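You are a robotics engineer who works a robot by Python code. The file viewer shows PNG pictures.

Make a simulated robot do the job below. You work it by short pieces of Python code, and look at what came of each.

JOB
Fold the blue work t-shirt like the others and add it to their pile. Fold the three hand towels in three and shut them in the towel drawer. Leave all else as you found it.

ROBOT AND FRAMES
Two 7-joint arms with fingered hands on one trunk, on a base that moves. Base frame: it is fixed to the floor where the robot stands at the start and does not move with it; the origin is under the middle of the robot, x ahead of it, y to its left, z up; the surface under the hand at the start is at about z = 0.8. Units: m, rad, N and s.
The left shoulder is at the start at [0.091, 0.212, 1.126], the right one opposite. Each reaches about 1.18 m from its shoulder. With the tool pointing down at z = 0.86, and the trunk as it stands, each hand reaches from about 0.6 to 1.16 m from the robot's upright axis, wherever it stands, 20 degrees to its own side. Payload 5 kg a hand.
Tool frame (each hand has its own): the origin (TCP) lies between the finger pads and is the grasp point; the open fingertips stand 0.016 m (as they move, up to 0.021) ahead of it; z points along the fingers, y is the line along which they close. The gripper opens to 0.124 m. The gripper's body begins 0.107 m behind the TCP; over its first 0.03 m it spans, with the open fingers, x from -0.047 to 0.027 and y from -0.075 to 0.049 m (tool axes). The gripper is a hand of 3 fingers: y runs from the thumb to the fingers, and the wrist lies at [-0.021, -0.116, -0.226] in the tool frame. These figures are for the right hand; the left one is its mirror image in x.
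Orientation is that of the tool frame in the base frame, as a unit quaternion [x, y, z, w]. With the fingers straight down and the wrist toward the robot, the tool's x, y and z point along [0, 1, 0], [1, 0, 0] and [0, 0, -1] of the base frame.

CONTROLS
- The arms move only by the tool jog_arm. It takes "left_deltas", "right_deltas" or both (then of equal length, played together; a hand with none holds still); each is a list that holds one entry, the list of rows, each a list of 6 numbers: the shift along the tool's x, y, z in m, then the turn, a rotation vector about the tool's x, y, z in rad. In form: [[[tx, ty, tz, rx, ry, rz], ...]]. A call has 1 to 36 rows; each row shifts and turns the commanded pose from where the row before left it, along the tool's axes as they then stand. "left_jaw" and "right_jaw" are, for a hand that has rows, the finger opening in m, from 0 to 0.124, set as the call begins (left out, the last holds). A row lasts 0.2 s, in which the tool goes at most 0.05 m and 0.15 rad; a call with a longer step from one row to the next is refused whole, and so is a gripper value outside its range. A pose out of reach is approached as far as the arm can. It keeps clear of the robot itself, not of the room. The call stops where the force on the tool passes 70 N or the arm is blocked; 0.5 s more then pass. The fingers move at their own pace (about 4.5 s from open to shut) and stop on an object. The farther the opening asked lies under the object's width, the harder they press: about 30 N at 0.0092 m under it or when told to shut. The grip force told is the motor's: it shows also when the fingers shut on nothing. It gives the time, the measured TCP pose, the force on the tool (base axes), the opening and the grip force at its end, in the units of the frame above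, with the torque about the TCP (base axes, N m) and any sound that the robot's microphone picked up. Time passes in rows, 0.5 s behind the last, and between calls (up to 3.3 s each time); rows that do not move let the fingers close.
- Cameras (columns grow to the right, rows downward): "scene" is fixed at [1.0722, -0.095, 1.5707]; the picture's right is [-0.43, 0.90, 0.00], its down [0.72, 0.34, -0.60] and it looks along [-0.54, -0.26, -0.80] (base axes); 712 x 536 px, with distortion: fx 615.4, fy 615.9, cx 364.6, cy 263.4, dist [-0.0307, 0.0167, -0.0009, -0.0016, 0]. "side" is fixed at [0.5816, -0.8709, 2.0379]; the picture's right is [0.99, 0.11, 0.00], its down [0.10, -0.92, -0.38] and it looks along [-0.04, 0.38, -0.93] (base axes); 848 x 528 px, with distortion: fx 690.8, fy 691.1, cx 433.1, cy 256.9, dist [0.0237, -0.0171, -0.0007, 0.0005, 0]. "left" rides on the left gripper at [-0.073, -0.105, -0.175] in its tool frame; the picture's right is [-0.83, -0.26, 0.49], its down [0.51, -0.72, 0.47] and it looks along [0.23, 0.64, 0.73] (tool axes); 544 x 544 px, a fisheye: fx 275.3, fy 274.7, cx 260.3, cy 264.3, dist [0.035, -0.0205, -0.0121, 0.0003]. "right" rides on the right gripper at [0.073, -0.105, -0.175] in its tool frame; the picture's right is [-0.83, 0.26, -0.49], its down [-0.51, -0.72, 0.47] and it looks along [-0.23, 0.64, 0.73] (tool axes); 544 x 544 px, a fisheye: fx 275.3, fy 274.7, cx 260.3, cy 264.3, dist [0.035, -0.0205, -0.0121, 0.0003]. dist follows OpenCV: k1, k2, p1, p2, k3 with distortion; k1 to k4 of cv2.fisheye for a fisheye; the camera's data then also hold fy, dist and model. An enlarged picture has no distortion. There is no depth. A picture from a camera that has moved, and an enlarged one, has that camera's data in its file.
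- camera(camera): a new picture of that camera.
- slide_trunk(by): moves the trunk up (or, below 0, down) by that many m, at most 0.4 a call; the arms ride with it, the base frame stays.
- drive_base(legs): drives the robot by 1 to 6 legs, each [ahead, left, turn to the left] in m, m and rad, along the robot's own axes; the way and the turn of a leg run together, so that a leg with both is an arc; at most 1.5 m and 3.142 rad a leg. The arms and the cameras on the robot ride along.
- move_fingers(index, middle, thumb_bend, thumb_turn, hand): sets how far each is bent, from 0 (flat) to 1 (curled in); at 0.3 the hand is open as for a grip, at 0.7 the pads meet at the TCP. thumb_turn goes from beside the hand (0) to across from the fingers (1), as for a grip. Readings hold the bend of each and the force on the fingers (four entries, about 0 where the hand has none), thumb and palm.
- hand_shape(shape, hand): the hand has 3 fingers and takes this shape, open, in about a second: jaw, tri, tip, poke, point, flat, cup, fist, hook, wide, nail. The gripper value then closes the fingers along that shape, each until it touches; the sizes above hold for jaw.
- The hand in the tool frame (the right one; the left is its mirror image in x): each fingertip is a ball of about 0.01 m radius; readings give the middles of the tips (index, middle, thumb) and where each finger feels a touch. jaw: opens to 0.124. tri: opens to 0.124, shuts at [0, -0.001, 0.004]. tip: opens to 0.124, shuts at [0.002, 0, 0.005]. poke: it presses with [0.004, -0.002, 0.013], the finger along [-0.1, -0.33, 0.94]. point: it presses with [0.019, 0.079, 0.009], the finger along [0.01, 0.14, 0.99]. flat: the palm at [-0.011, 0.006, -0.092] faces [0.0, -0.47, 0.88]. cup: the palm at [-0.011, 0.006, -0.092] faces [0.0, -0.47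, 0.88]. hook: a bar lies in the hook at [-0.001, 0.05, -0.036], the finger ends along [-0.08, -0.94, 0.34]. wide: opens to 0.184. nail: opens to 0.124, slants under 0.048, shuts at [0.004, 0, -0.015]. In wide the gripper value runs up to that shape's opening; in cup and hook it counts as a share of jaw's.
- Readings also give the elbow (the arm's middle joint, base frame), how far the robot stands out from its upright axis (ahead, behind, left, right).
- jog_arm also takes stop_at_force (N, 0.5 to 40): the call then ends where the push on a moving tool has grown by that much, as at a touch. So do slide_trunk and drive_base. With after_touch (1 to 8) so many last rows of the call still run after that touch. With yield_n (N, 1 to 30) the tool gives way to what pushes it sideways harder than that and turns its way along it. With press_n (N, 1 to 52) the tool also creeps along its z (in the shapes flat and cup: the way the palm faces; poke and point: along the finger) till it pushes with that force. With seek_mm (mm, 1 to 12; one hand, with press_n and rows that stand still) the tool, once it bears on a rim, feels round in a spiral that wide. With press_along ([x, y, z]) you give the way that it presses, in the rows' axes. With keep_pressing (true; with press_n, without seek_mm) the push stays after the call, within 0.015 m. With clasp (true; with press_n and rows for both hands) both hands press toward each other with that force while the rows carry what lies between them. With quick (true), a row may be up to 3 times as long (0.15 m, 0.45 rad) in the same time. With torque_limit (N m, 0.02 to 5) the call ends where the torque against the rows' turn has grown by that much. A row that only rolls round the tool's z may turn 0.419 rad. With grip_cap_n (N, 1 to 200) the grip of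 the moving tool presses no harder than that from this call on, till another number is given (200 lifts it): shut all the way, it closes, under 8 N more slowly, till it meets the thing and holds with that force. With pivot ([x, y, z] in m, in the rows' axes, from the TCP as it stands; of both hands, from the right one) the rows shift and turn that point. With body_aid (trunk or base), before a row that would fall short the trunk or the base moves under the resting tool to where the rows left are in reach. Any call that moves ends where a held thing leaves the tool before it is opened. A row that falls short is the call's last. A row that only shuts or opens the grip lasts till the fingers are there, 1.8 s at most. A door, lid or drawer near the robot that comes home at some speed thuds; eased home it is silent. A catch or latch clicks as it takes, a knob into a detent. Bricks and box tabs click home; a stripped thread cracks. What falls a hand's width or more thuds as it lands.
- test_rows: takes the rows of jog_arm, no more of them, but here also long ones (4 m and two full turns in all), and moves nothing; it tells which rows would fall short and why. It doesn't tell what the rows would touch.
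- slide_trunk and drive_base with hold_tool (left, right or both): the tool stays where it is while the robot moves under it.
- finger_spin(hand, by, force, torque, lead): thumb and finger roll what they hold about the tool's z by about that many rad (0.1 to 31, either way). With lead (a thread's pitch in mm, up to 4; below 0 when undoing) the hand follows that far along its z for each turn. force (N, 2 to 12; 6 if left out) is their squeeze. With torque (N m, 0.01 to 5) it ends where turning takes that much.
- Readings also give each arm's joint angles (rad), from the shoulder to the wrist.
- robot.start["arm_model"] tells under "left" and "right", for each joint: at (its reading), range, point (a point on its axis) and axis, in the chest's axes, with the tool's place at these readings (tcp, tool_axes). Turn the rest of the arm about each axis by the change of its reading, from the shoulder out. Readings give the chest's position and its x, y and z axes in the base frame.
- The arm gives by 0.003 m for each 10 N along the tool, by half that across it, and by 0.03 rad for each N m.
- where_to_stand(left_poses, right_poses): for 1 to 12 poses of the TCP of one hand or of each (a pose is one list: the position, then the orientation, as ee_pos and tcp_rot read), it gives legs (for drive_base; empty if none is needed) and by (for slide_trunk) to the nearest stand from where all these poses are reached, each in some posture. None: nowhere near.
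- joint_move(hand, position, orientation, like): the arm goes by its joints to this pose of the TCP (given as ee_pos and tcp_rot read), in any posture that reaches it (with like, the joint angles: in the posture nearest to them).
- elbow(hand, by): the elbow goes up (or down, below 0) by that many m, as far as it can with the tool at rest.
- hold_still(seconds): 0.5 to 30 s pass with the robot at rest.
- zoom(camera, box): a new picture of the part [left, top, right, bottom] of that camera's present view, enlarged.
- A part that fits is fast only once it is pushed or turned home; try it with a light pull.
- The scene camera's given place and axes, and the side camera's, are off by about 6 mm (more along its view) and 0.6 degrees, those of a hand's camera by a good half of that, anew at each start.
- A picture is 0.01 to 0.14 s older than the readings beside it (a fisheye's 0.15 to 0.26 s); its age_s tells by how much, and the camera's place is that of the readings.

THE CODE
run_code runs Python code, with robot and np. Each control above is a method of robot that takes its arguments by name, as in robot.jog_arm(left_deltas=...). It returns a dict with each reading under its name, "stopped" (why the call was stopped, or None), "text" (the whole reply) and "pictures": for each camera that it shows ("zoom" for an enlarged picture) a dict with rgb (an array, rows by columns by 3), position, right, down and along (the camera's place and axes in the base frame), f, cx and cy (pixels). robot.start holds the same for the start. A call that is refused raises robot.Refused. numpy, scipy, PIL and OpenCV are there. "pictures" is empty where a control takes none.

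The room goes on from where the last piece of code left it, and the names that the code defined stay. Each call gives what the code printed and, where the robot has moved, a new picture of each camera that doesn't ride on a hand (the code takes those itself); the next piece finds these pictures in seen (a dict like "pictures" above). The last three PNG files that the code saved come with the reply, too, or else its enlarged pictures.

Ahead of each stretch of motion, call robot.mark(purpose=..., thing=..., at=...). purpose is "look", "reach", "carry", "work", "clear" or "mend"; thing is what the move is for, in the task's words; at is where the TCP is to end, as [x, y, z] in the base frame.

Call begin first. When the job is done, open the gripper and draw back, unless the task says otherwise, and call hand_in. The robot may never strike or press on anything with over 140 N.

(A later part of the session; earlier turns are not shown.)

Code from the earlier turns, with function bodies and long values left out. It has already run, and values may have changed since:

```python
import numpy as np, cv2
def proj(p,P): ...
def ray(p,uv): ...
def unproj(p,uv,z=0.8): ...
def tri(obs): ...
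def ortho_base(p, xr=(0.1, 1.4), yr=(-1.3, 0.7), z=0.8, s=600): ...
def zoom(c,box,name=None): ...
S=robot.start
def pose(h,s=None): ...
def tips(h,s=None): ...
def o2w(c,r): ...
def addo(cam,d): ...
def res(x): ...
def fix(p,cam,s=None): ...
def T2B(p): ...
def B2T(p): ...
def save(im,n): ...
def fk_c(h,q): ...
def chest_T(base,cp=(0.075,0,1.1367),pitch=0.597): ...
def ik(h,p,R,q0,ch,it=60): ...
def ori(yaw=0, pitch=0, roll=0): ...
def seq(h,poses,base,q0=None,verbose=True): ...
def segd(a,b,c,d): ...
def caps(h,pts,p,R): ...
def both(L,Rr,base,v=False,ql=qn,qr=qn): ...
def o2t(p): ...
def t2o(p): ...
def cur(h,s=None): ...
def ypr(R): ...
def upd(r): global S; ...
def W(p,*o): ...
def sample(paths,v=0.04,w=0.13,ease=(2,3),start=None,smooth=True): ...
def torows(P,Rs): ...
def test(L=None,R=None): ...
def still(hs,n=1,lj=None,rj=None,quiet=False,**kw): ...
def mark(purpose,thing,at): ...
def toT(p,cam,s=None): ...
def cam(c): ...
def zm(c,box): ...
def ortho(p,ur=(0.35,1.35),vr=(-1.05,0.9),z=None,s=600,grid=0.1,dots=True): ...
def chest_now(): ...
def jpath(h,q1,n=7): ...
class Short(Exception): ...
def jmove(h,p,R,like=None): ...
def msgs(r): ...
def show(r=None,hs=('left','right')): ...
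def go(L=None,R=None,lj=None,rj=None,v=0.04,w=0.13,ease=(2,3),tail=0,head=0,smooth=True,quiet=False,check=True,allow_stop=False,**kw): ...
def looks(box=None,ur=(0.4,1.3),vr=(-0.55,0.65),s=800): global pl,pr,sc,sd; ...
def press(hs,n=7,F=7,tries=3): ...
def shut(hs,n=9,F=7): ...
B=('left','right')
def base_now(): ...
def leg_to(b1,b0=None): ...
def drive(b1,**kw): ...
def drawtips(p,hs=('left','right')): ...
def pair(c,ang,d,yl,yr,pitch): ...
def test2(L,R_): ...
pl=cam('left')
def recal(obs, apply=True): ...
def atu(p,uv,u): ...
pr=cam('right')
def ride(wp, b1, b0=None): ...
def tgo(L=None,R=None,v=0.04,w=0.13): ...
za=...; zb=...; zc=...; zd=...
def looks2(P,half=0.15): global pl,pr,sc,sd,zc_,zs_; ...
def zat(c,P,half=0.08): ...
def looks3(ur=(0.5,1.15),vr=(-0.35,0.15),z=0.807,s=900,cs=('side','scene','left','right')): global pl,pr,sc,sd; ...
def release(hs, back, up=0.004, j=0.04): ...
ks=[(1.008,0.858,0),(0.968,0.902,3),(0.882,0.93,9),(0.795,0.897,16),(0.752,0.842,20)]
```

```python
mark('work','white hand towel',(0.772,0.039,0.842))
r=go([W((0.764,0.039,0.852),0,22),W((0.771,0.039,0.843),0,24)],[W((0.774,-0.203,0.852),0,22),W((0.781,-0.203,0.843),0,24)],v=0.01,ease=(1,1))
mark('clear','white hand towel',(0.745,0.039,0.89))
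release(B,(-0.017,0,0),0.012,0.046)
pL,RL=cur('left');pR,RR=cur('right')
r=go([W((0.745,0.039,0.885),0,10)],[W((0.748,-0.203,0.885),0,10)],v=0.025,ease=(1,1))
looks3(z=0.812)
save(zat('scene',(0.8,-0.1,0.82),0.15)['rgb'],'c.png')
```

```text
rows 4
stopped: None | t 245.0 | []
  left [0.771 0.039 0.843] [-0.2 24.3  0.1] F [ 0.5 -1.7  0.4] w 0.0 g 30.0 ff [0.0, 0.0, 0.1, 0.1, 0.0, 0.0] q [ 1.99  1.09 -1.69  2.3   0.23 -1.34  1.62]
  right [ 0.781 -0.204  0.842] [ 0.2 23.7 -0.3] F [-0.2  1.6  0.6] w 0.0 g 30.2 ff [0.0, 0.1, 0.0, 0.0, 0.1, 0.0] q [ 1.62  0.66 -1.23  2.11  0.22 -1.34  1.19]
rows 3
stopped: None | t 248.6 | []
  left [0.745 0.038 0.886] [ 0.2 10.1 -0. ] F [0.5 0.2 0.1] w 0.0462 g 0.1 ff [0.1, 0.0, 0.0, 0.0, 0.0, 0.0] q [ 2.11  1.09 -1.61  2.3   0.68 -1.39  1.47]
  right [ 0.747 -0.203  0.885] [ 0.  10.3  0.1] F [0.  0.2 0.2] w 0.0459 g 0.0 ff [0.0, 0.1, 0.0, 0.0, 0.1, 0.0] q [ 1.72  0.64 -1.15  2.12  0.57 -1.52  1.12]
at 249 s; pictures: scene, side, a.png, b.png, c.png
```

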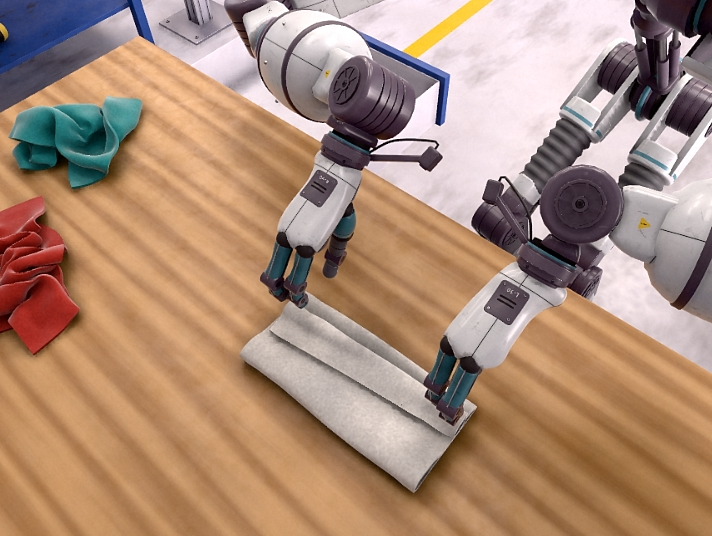

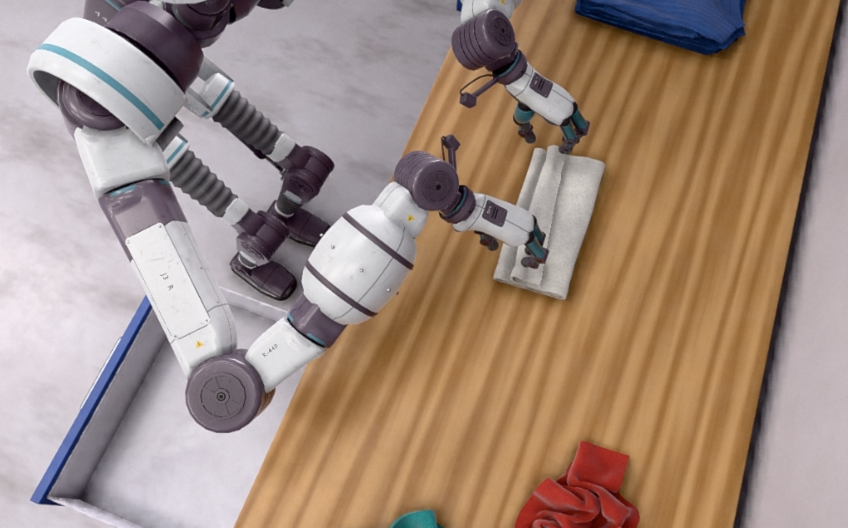

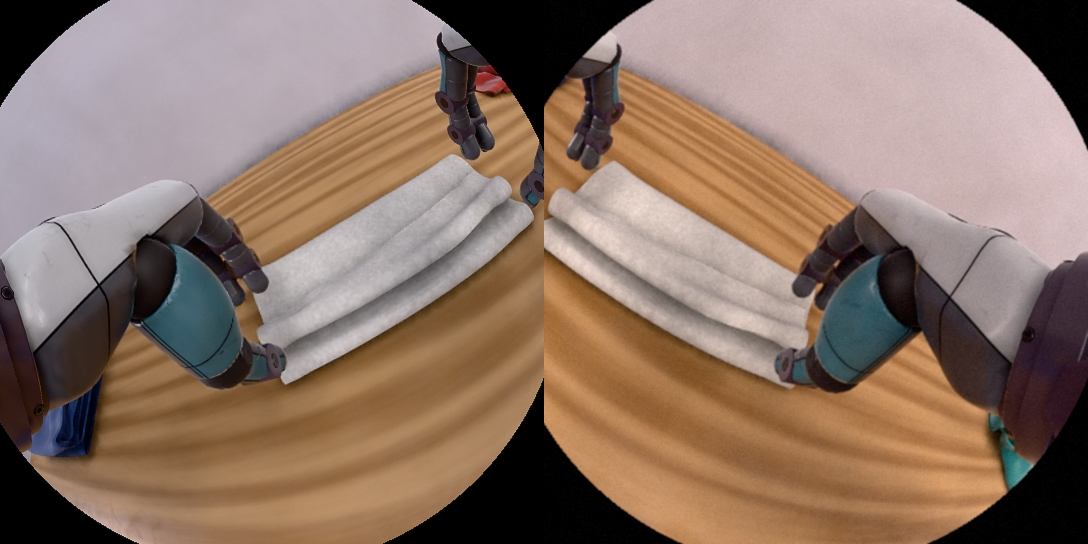

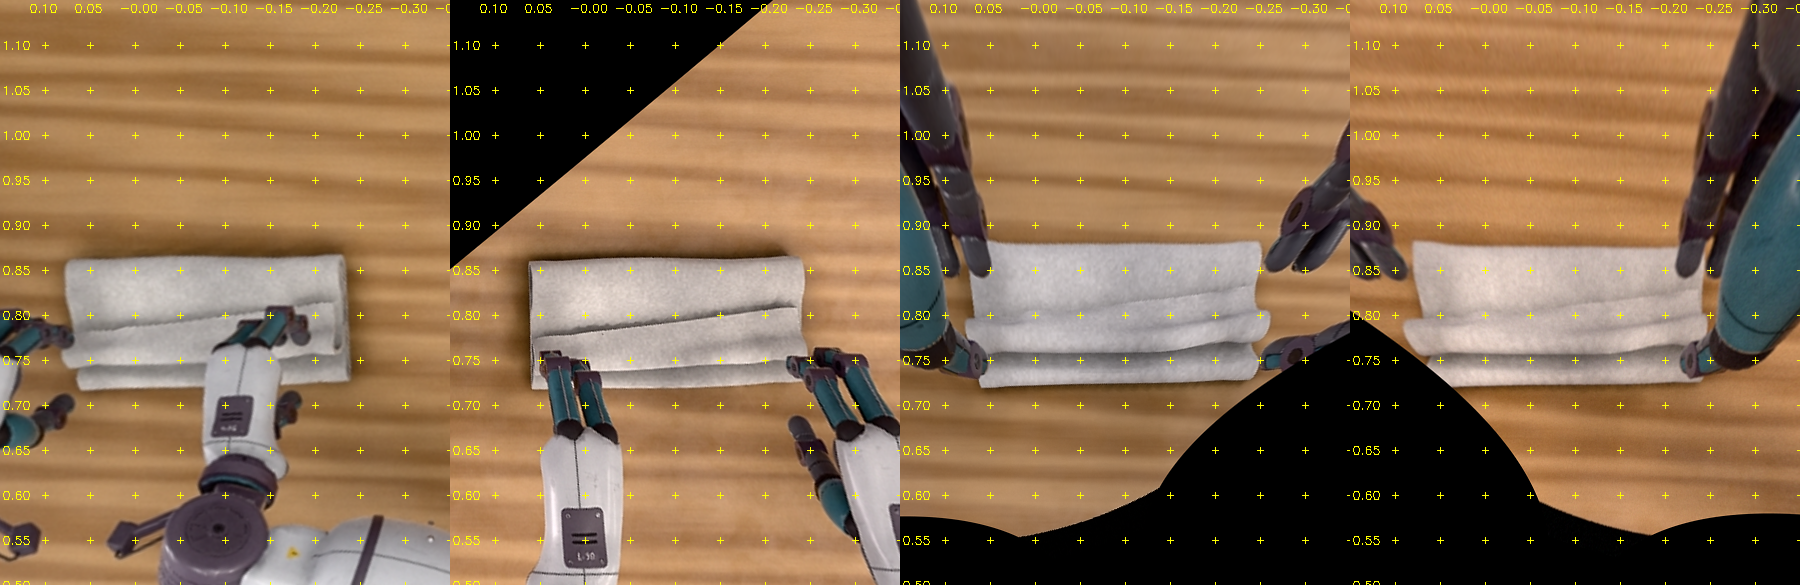

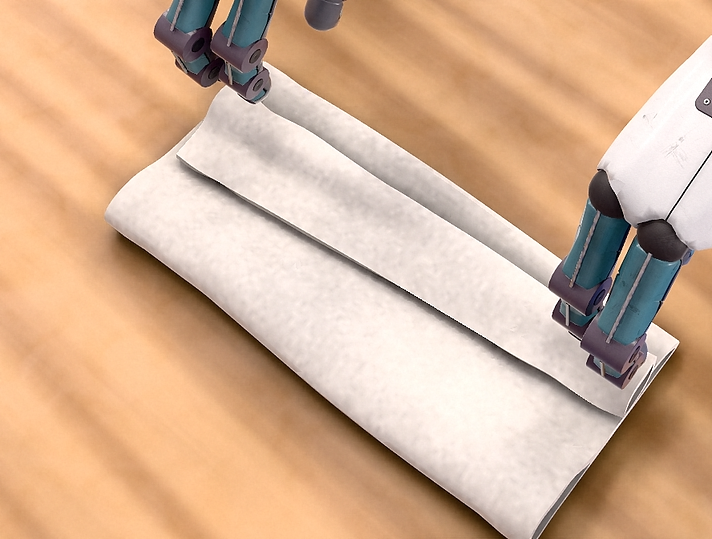

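```python
mark('reach','white hand towel',(0.846,0.028,0.823))
r=go([W((0.825,0.03,0.885),0,0),W((0.845,0.028,0.84),0,-4)],[W((0.83,-0.195,0.885),0,0),W((0.850,-0.192,0.84),0,-4)],lj=0.045,rj=0.041,v=0.025)
press(B,n=10)
save(np.hstack([zm('left',(170,220,350,400))['rgb'],zm('right',(170,220,350,400))['rgb']]),'a.png')
save(zat('scene',(0.82,-0.1,0.82),0.15)['rgb'],'c.png')
```

```text
rows 8
stopped: None | t 250.7 | []
  left [0.845 0.029 0.839] [-0.  -3.9 -0.1] F [0.  0.2 0.1] w 0.0456 g 0.1 ff [0.0, 0.0, 0.1, 0.1, 0.0, 0.1] q [ 2.12  0.93 -1.62  1.89  0.97 -1.26  1.23]
  right [ 0.851 -0.192  0.839] [-0.2 -4.3 -0.1] F [0.3 0.3 0.4] w 0.0394 g 0.2 ff [0.0, 0.1, 0.0, 0.0, 0.0, 0.0] q [ 1.78  0.45 -1.16  1.67  0.78 -1.48  0.91]
stopped: None | t 253.0 | []
  left [0.843 0.028 0.822] [-0.  -4.  -0.2] F [1.3 0.1 5.9] w 0.0459 g 0.1 ff [0.0, 0.1, 0.0, 0.1, 0.0, 0.1] q [ 2.09  0.93 -1.62  1.88  0.95 -1.25  1.23]
  right [ 0.849 -0.192  0.824] [-0.2 -4.3  0. ] F [ 1.6 -0.   5.3] w 0.0418 g 0.0 ff [0.1, 0.1, 0.0, 0.1, 0.0, 0.0] q [ 1.76  0.45 -1.16  1.66  0.77 -1.46  0.91]
at 253 s; pictures: scene, side, a.png, c.png
```

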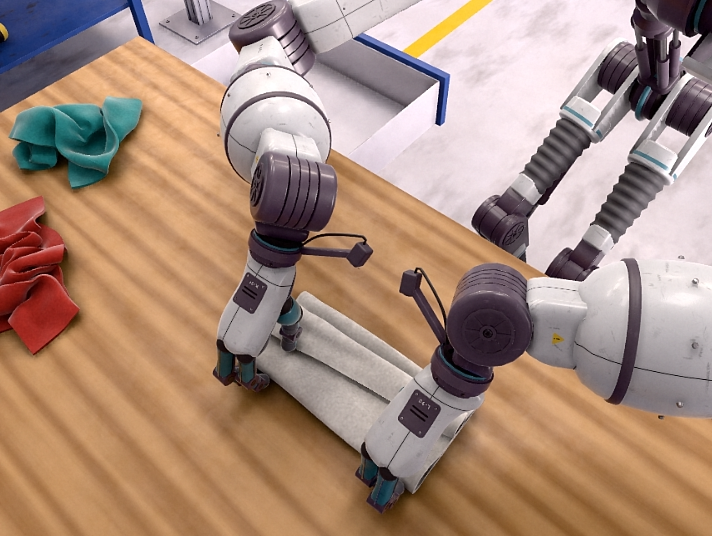

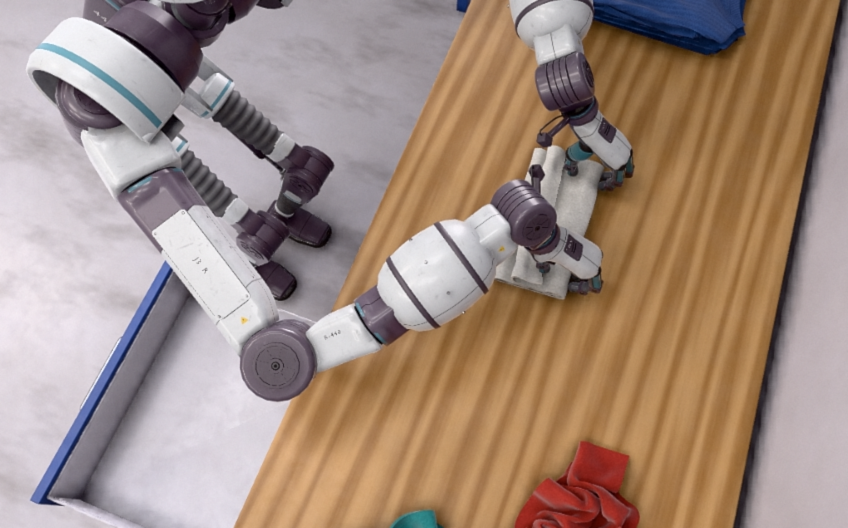

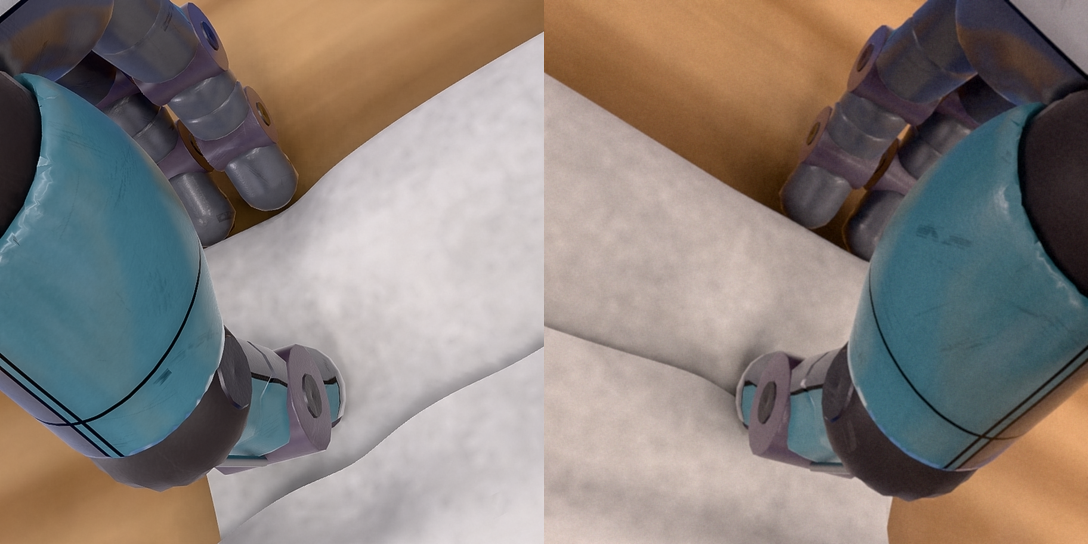

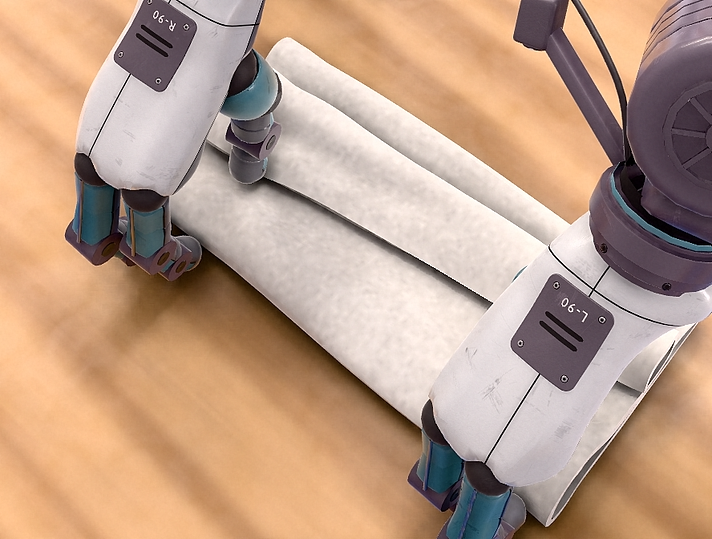

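```python
mark('work','white hand towel',(0.845,0.028,0.823))
shut(B,n=10)
save(zat('scene',(0.82,-0.1,0.82),0.15)['rgb'],'d.png')
mark('carry','white hand towel',(0.72,0.028,1.02))
r=go([W((0.84,0.029,0.87),0,0),W((0.80,0.029,0.96),0,4),W((0.72,0.029,1.02),0,8)],[W((0.845,-0.192,0.87),0,0),W((0.802,-0.192,0.96),0,4),W((0.72,-0.192,1.02),0,8)],v=0.022,ease=(3,3))
looks2((0.72,-0.08,0.93),0.16)
```

```text
stopped: None | t 257.4 | []
  left [0.843 0.027 0.824] [-0.  -3.9 -0.3] F [-1.4 -1.5  6.5] w 0.0 g 29.6 ff [0.0, 0.0, 0.0, 0.0, 0.0, 0.0] q [ 2.09  0.93 -1.62  1.89  0.95 -1.25  1.24]
  right [ 0.848 -0.191  0.824] [-0.2 -4.3  0.1] F [1.3 2.5 7.2] w 0.0 g 29.8 ff [0.0, 0.0, 0.0, 0.0, 0.0, 0.0] q [ 1.76  0.45 -1.16  1.67  0.76 -1.46  0.91]
rows 15
stopped: None | t 260.9 | []
  left [0.721 0.029 1.015] [-0.2  7.9  0.2] F [ 0.6 -1.9 -0.4] w 0.0 g 29.4 ff [0.0, 0.1, 0.1, 0.1, 0.1, 0.1] q [ 2.31  1.07 -1.48  2.31  1.   -1.54  1.37]
  right [ 0.72  -0.193  1.016] [-0.   7.9  0.1] F [-0.1  2.4  0.1] w 0.0 g 30.1 ff [0.1, 0.0, 0.0, 0.1, 0.0, 0.0] q [ 1.89  0.58 -1.02  2.15  0.81 -1.74  1.1 ]
at 262 s; pictures: scene, side, a.png, b.png, c.png
```

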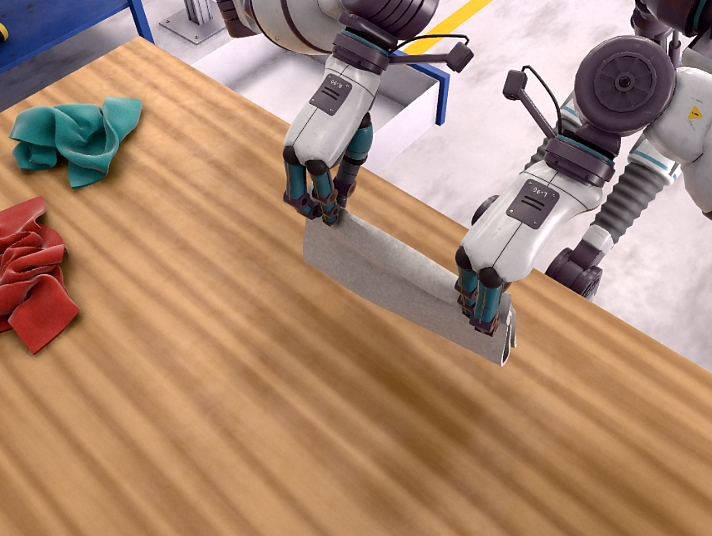

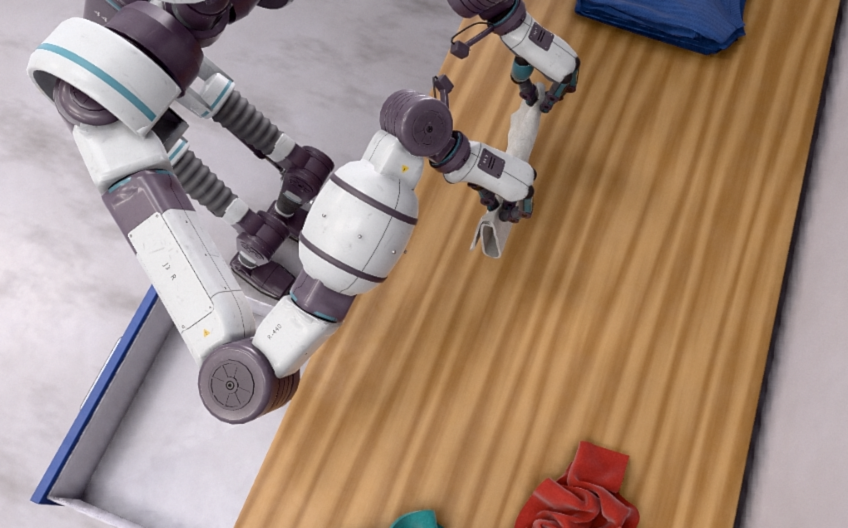

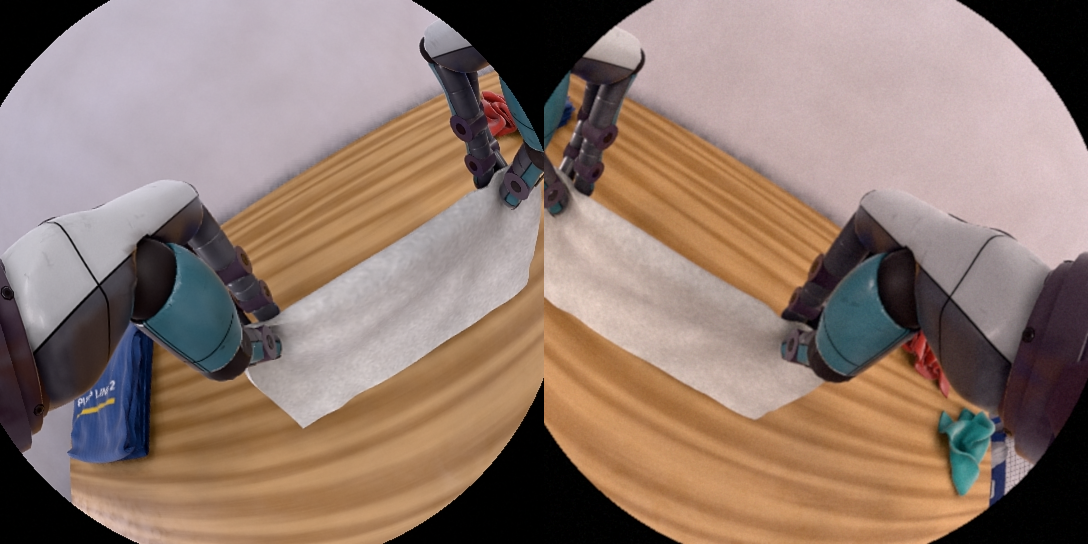

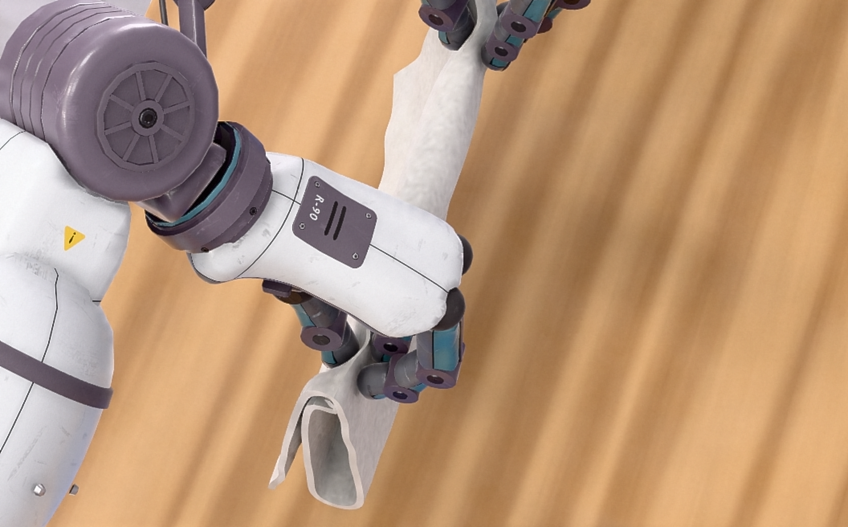

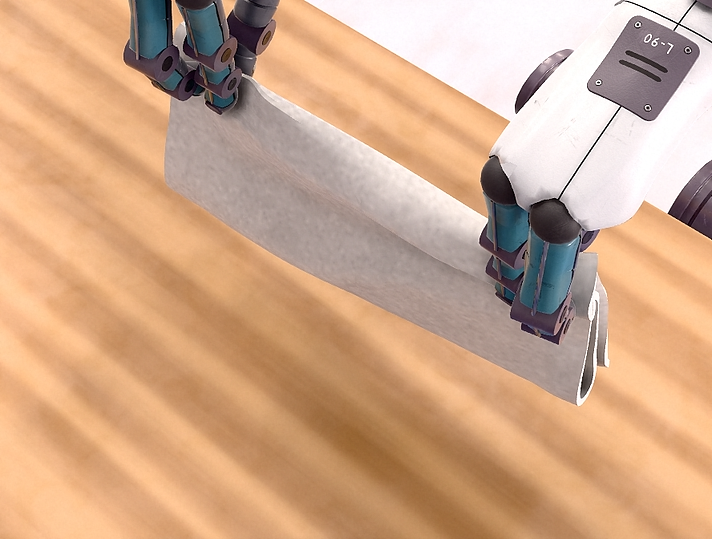

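```python
f1=zm('side',(445,185,565,265));f2=zm('scene',(450,285,570,375));save(f1['rgb'],'a.png');save(f2['rgb'],'b.png')
print('flap L',tri([(zc_,(607,365)),(pl,(304,428))]),tri([(zs_,(394,74)),(pl,(304,428)),(zc_,(607,365))]))
print('flap R',tri([(zs_,(271,487)),(pr,(754-544,419))]))
print('fold R',tri([(zs_,(340,506)),(zc_,(170,188))]))
```

```text
flap L (array([0.6591, 0.0642, 0.8945]), [0.00013234323157459318, 0.00013234323157455878]) (array([0.6581, 0.0641, 0.8946]), [0.0017379059034650307, 0.0010528062781195071, 0.0008150016371421726])
flap R (array([ 0.6741, -0.2258,  0.8733]), [0.0012777600291917302, 0.0012777600291915387])
fold R (array([ 0.7222, -0.231 ,  0.8898]), [0.0036473712693856843, 0.003647371269385814])
at 262 s; pictures: a.png, b.png
```

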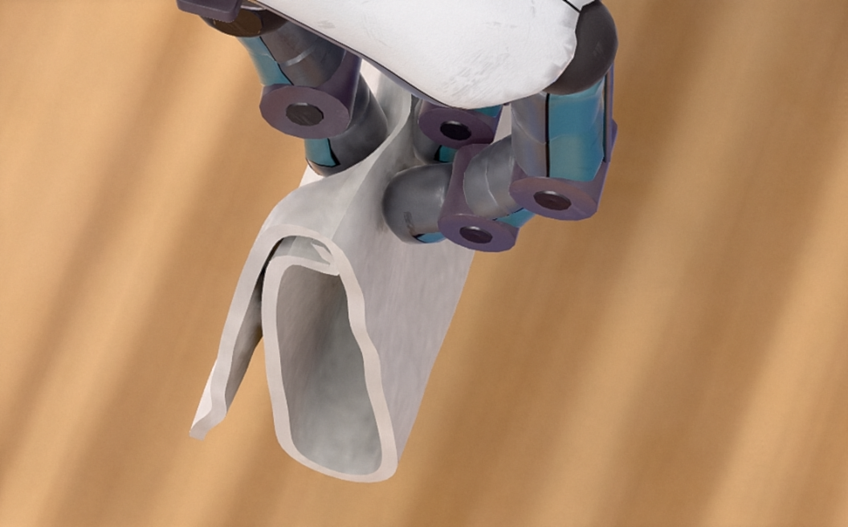

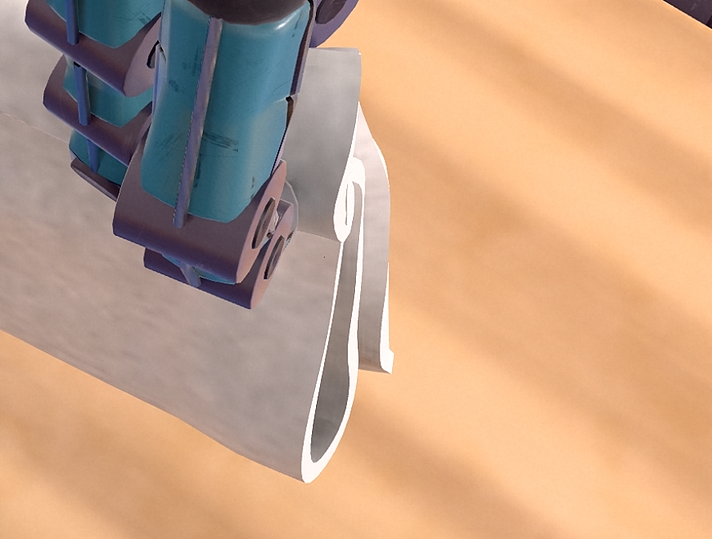

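```python
DST=(0.04,-0.06,-1.2)
ql=np.array(S['left_joint angles']);qr=np.array(S['right_joint angles'])
ks=[(-0.62,0.97,5),(-0.615,0.83,3),(-0.66,0.76,-4),(-0.775,0.678,-14),(-0.49,0.95,0),(-0.49,0.8,0),(-0.625,0.678,-14)]
for b in[DST,(0.0,-0.03,-1.2),(0.08,-0.03,-1.3)]:
    print(b,*both([((0.405,v,z),(-90,p)) for v,z,p in ks],[((0.185,v,z),(-90,p)) for v,z,p in ks],b,ql=ql,qr=qr))
```

```text
(0.04, -0.06, -1.2) [0.    0.    0.    0.    0.028 0.015 0.   ] [0.    0.    0.    0.    0.048 0.034 0.   ] [0.024 0.024 0.024 0.024 0.024 0.024 0.024]
(0.0, -0.03, -1.2) [0. 0. 0. 0. 0. 0. 0.] [0. 0. 0. 0. 0. 0. 0.] [0.024 0.024 0.024 0.024 0.024 0.024 0.024]
(0.08, -0.03, -1.3) [0.    0.    0.    0.    0.04  0.027 0.   ] [0.    0.    0.    0.    0.042 0.029 0.   ] [0.024 0.024 0.024 0.024 0.024 0.024 0.024]
at 262 s; pictures: none, as the robot has not moved
```

```python
DST=(0.03,-0.07,-1.2)
mark('carry','white hand towel',(0.45,-0.61,1.015))
drive(DST)
def calshots():
    global za,zb,zc,zd
    za=zat('side',cur('right')[0],0.09);zb=zat('scene',cur('right')[0],0.09);zc=zat('side',cur('left')[0],0.09);zd=zat('scene',cur('left')[0],0.09)
    save(np.hstack([drawtips(za),drawtips(zc)]),'a.png');save(np.hstack([drawtips(zb),drawtips(zd)]),'b.png')
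calshots()
pl=cam('left');pr=cam('right');save(np.hstack([pl['rgb'],pr['rgb']]),'c.png')
```

```text
stopped: None | t 265.4 | []
  left [ 0.467 -0.613  1.016] [-60.    7.9   0.3] F [-2.2 -1.3 -0.1] w 0.0 g 28.9 ff [0.1, 0.0, 0.0, 0.0, 0.0, 0.1] q [ 2.31  1.07 -1.48  2.31  1.   -1.54  1.38]
  right [ 0.275 -0.723  1.016] [-59.9   7.9   0.1] F [2.7 1.3 0.3] w 0.0 g 30.5 ff [0.1, 0.0, 0.1, 0.0, 0.1, 0.0] q [ 1.89  0.58 -1.02  2.14  0.81 -1.74  1.1 ]
base [ 0.0303 -0.0695 -1.2045]
at 267 s; pictures: scene, side, a.png, b.png, c.png
```

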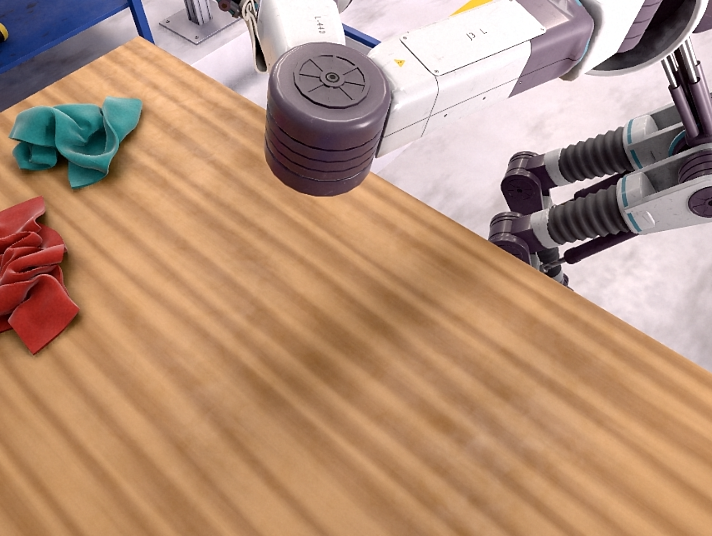

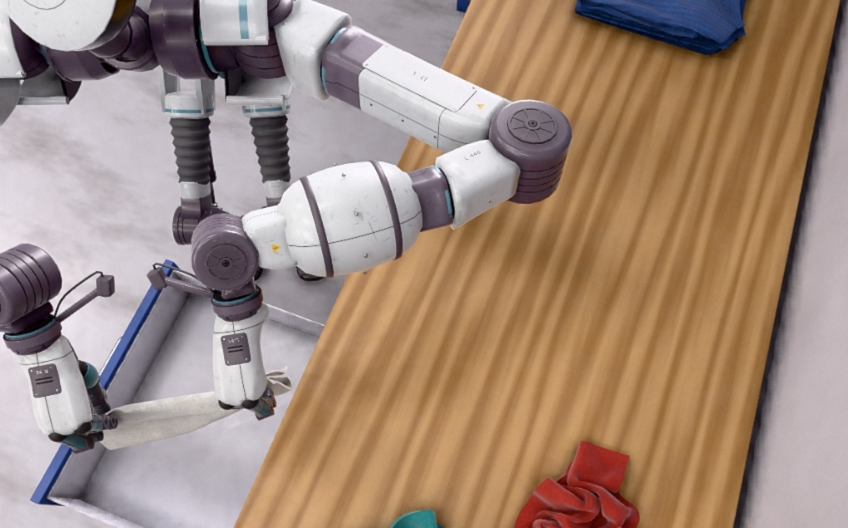

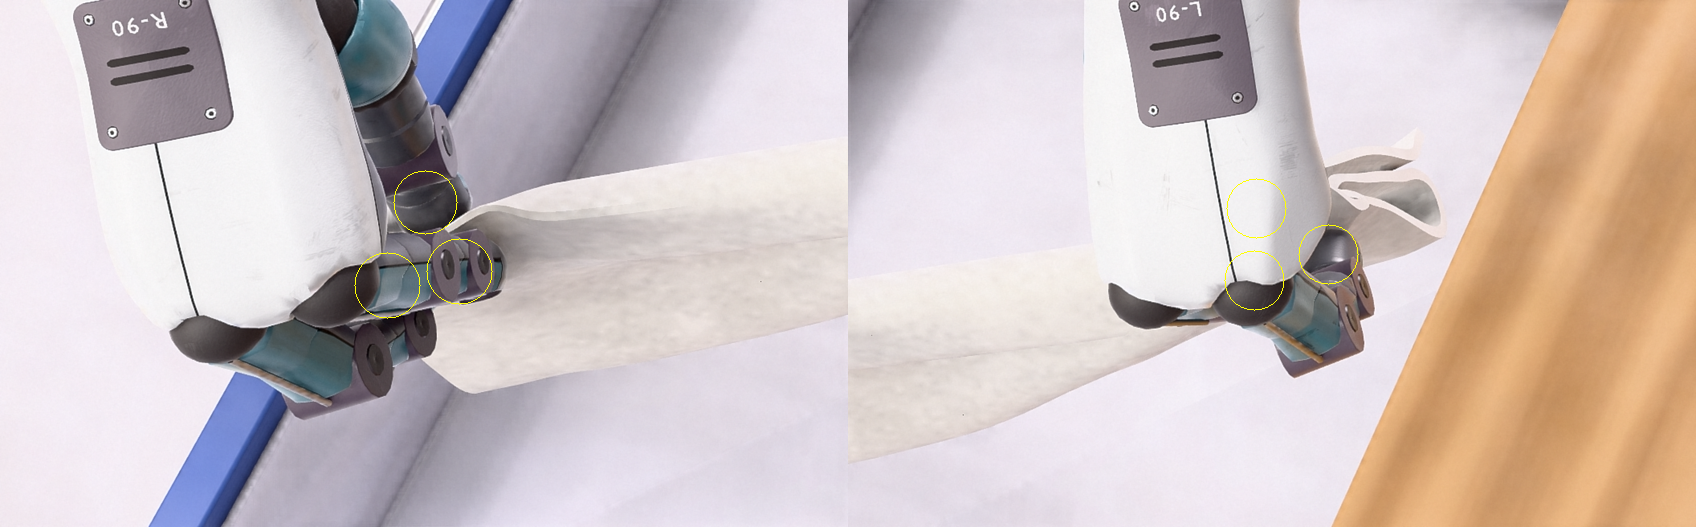

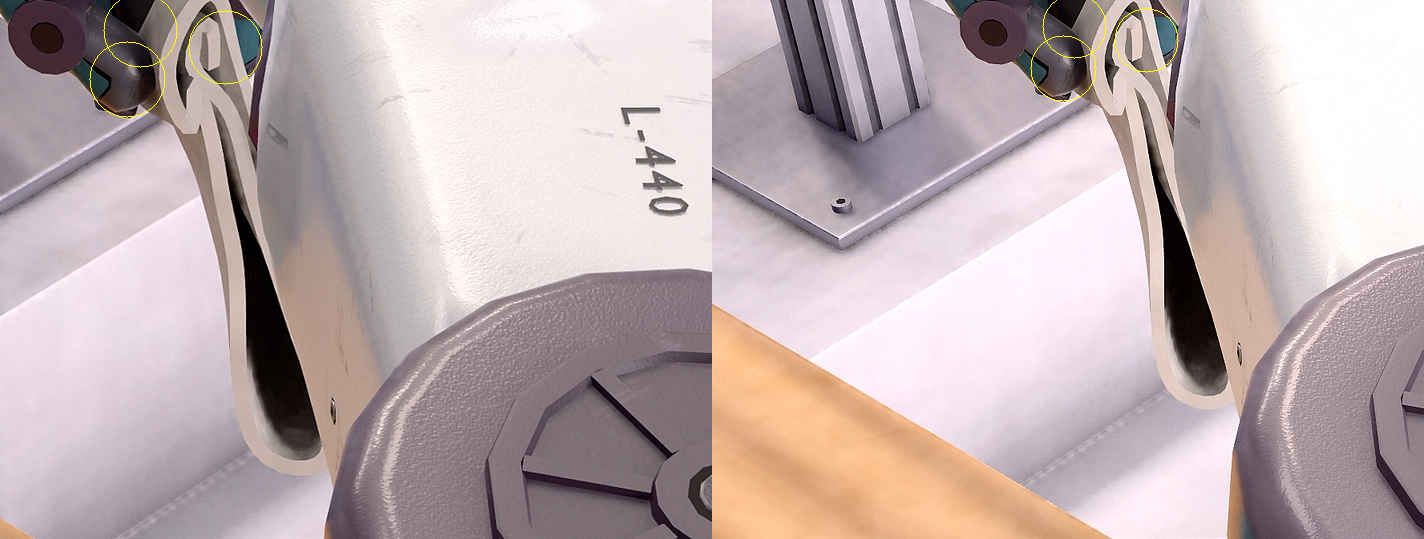

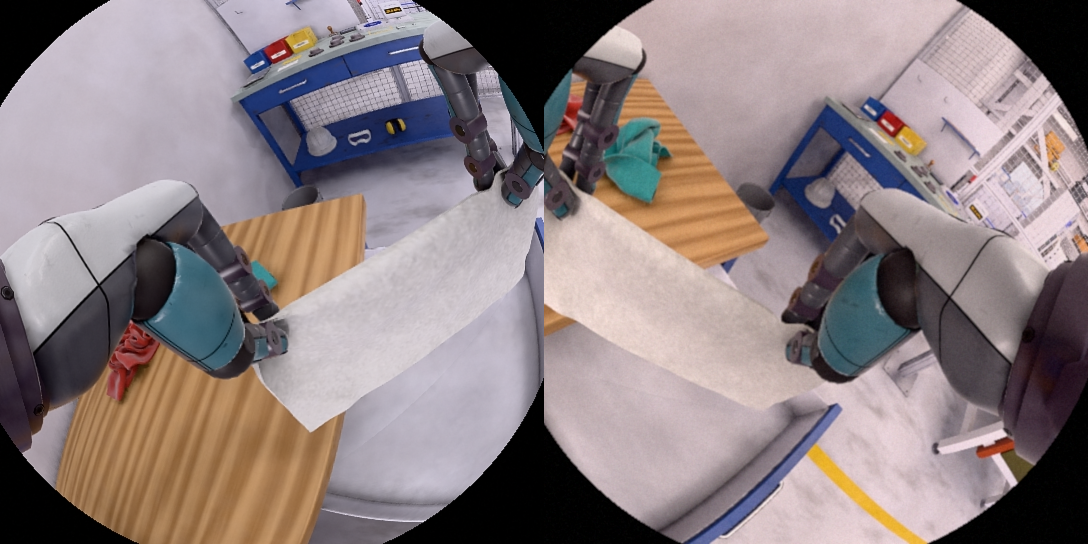

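```python
recal([(za,'right',0,(473,270)),(za,'right',2,(436,203)),(zc,'left',1,(1331-848,256)),(zd,'left',1,(1056-712,66))])
mark('carry','white hand towel',(0.405,-0.775,0.68))
d=0.219
ks=[pair((0.32,-0.635,0.995),10,d,-80,-80,6),pair((0.296,-0.615,0.92),0,d,-90,-90,4),pair((0.295,-0.615,0.825),0,d,-90,-90,2),pair((0.295,-0.645,0.775),0,d,-90,-90,-2),pair((0.295,-0.73,0.712),0,d,-90,-90,-10),pair((0.295,-0.772,0.684),0,d,-90,-90,-14)]
r=go([k[0] for k in ks],[k[1] for k in ks],v=[0.03,0.03,0.025,0.02,0.02,0.016],w=0.1,ease=(2,3))
pl=cam('left');pr=cam('right');save(np.hstack([pl['rgb'],pr['rgb']]),'a.png')
save(zm('side',(20,280,380,528))['rgb'],'b.png')
```

```text
recal [ 0.003   0.0008 -0.0008  0.0006] rms 0.36409836645117344
rows 25
stopped: None | t 272.8 | []
  left [ 0.403 -0.772  0.684] [-90.1 -13.9  -0.2] F [-2.5 -0.1 -0.1] w 0.0 g 30.4 ff [0.0, 0.0, 0.1, 0.0, 0.0, 0.0] q [ 1.96  0.65 -1.68  1.62  1.11 -1.02  0.74]
  right [ 0.185 -0.772  0.684] [-90.5 -13.7   0. ] F [ 3.4 -0.3  0. ] w 0.0 g 29.8 ff [0.0, 0.1, 0.0, 0.1, 0.0, 0.0] q [ 2.08  0.69 -1.89  1.88  0.96 -1.28  1.74]
at 273 s; pictures: scene, side, a.png, b.png
```

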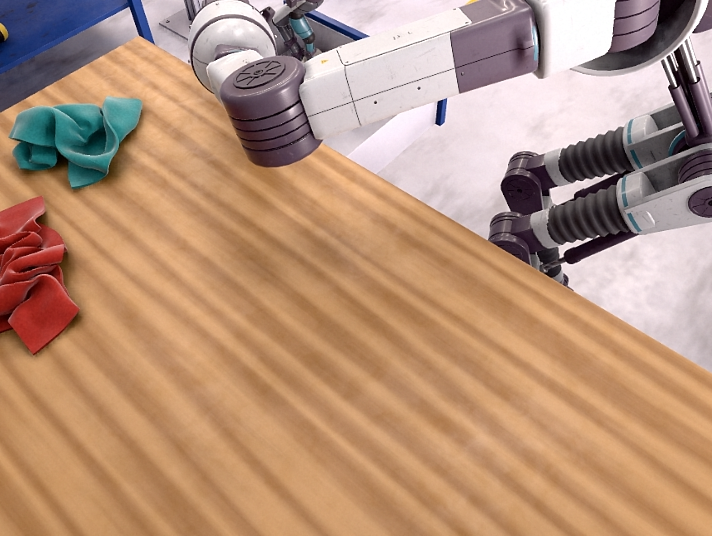

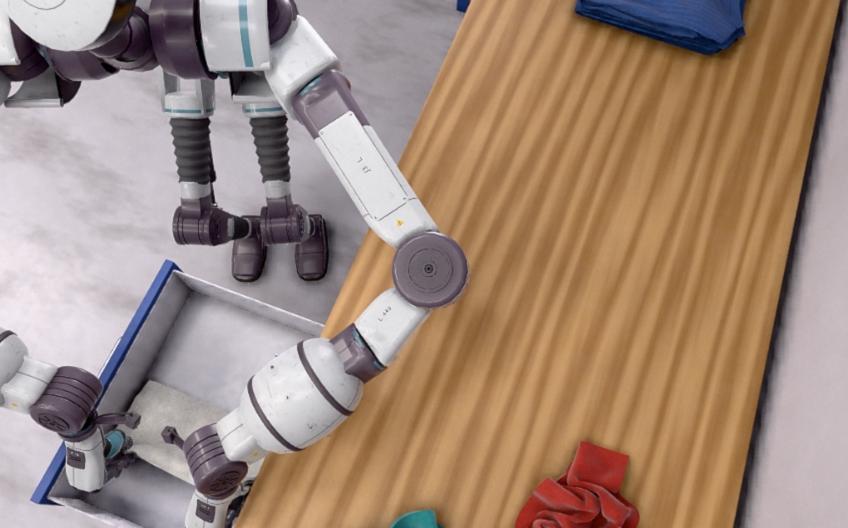

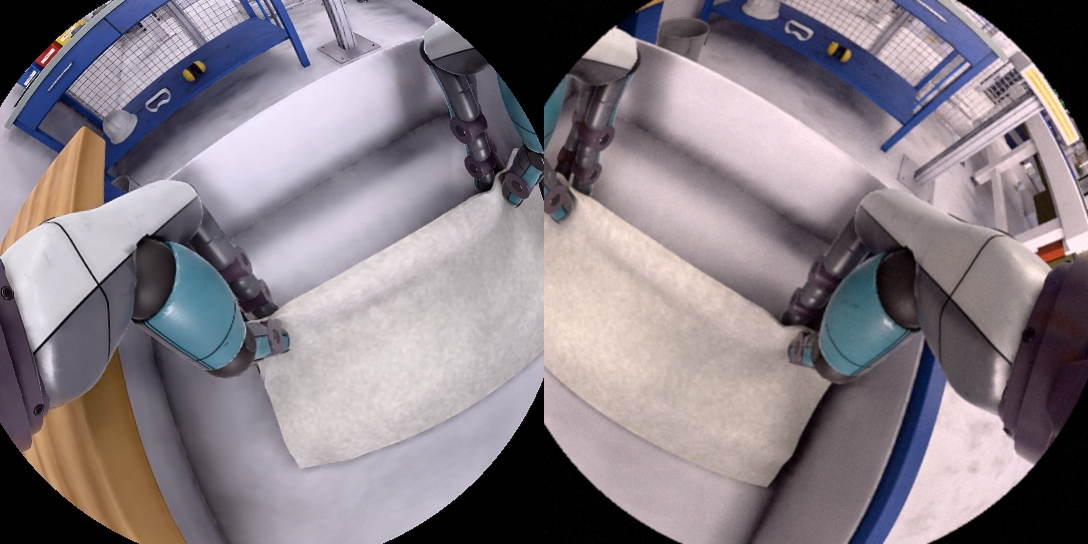

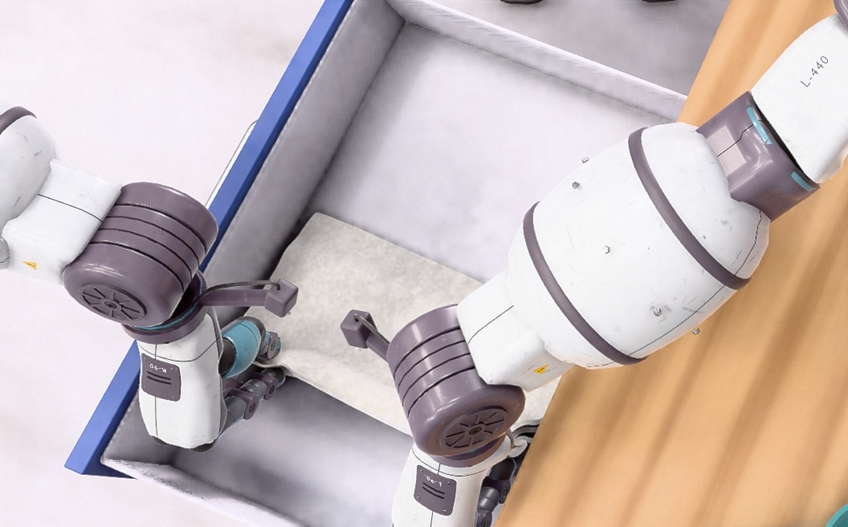

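```python
mark('clear','white hand towel',(0.42,-0.72,0.95))
release(B,(0,-0.008,0),0.010,0.038)
pL,RL=cur('left');pR,RR=cur('right')
r=go([W(pL+[0,-0.004,0.05],-90,-8),W((0.405,-0.765,0.86),-88,0),W((0.50,-0.69,0.97),-75,0)],[W(pR+[0,-0.004,0.05],-90,-8),W((0.185,-0.765,0.86),-88,0),W((0.14,-0.70,0.97),-70,0)],v=0.035)
pl=cam('left');pr=cam('right');save(np.hstack([pl['rgb'],pr['rgb']]),'a.png')
k1=zm('side',(60,330,320,528));save(k1['rgb'],'b.png');k2=zm('scene',(180,0,420,160));save(k2['rgb'],'c.png')
```

```text
rows 12
stopped: None | t 278.1 | []
  left [ 0.499 -0.691  0.971] [-75.1  -0.1   0. ] F [ 0.5 -0.2  0.5] w 0.0389 g 0.1 ff [0.0, 0.1, 0.0, 0.0, 0.0, 0.1] q [ 2.26  1.01 -1.53  2.02  1.15 -1.27  0.96]
  right [ 0.141 -0.701  0.97 ] [-69.8  -0.4   0.3] F [ 0.5 -0.1  0.6] w 0.0373 g 0.1 ff [0.0, 0.1, 0.1, 0.1, 0.0, 0.0] q [ 2.48  0.93 -1.74  2.32  1.13 -1.4   1.46]
at 278 s; pictures: scene, side, a.png, b.png, c.png
```

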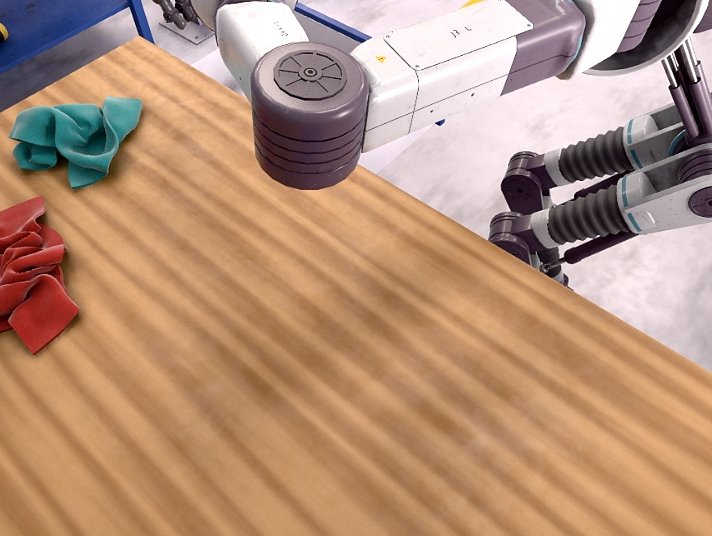

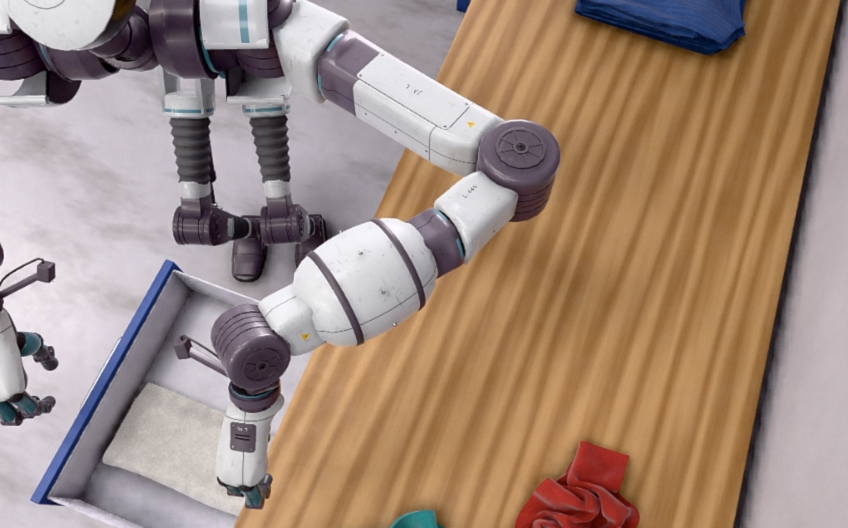

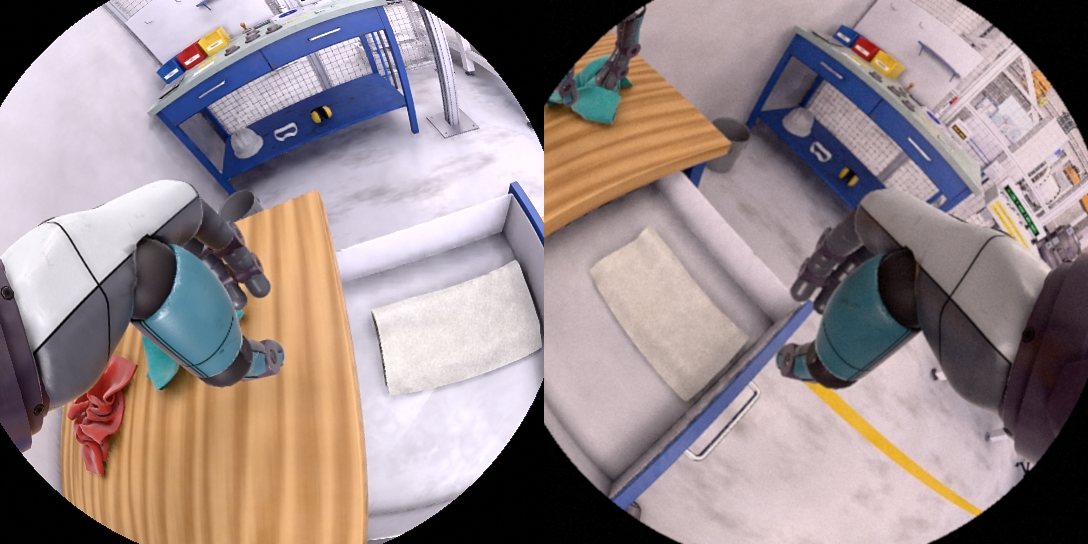

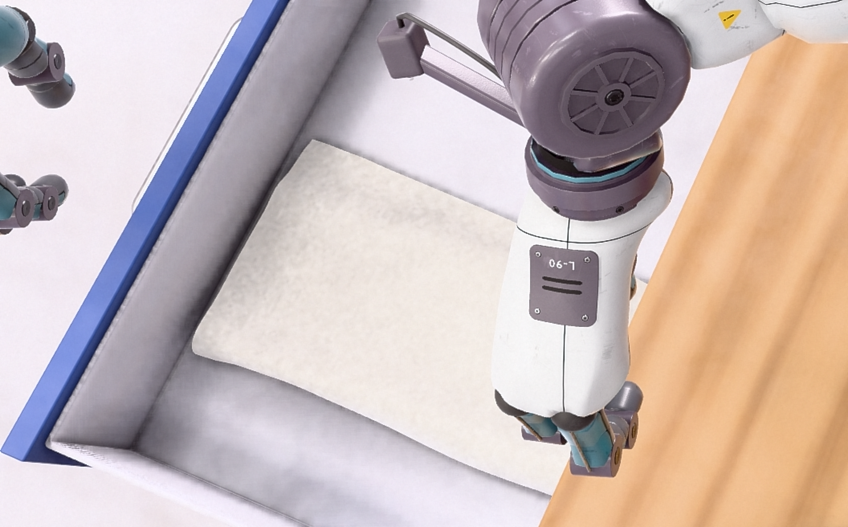

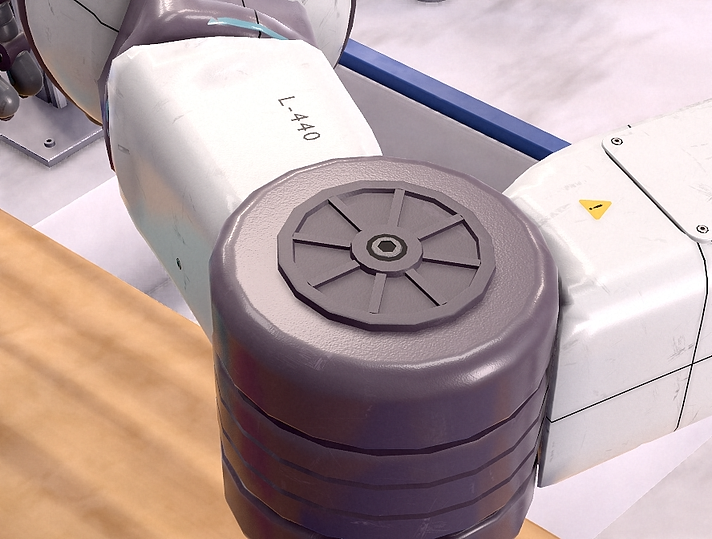

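```python
m1=zm('left',(350,290,450,410));m2=zm('right',(30,210,230,420))
save(np.hstack([m1['rgb'],m2['rgb']]),'a.png')
save(np.hstack([ortho(p,(0.1,0.5),(-0.88,-0.5),z=0.66,s=1200,grid=0.05) for p in(pl,pr,k1)]),'b.png')
m3=zm('left',(50,345,170,485));m4=zm('right',(0,40,110,140));save(np.hstack([m3['rgb'],m4['rgb']]),'c.png')
```

```text
at 278 s; pictures: a.png, b.png, c.png
```

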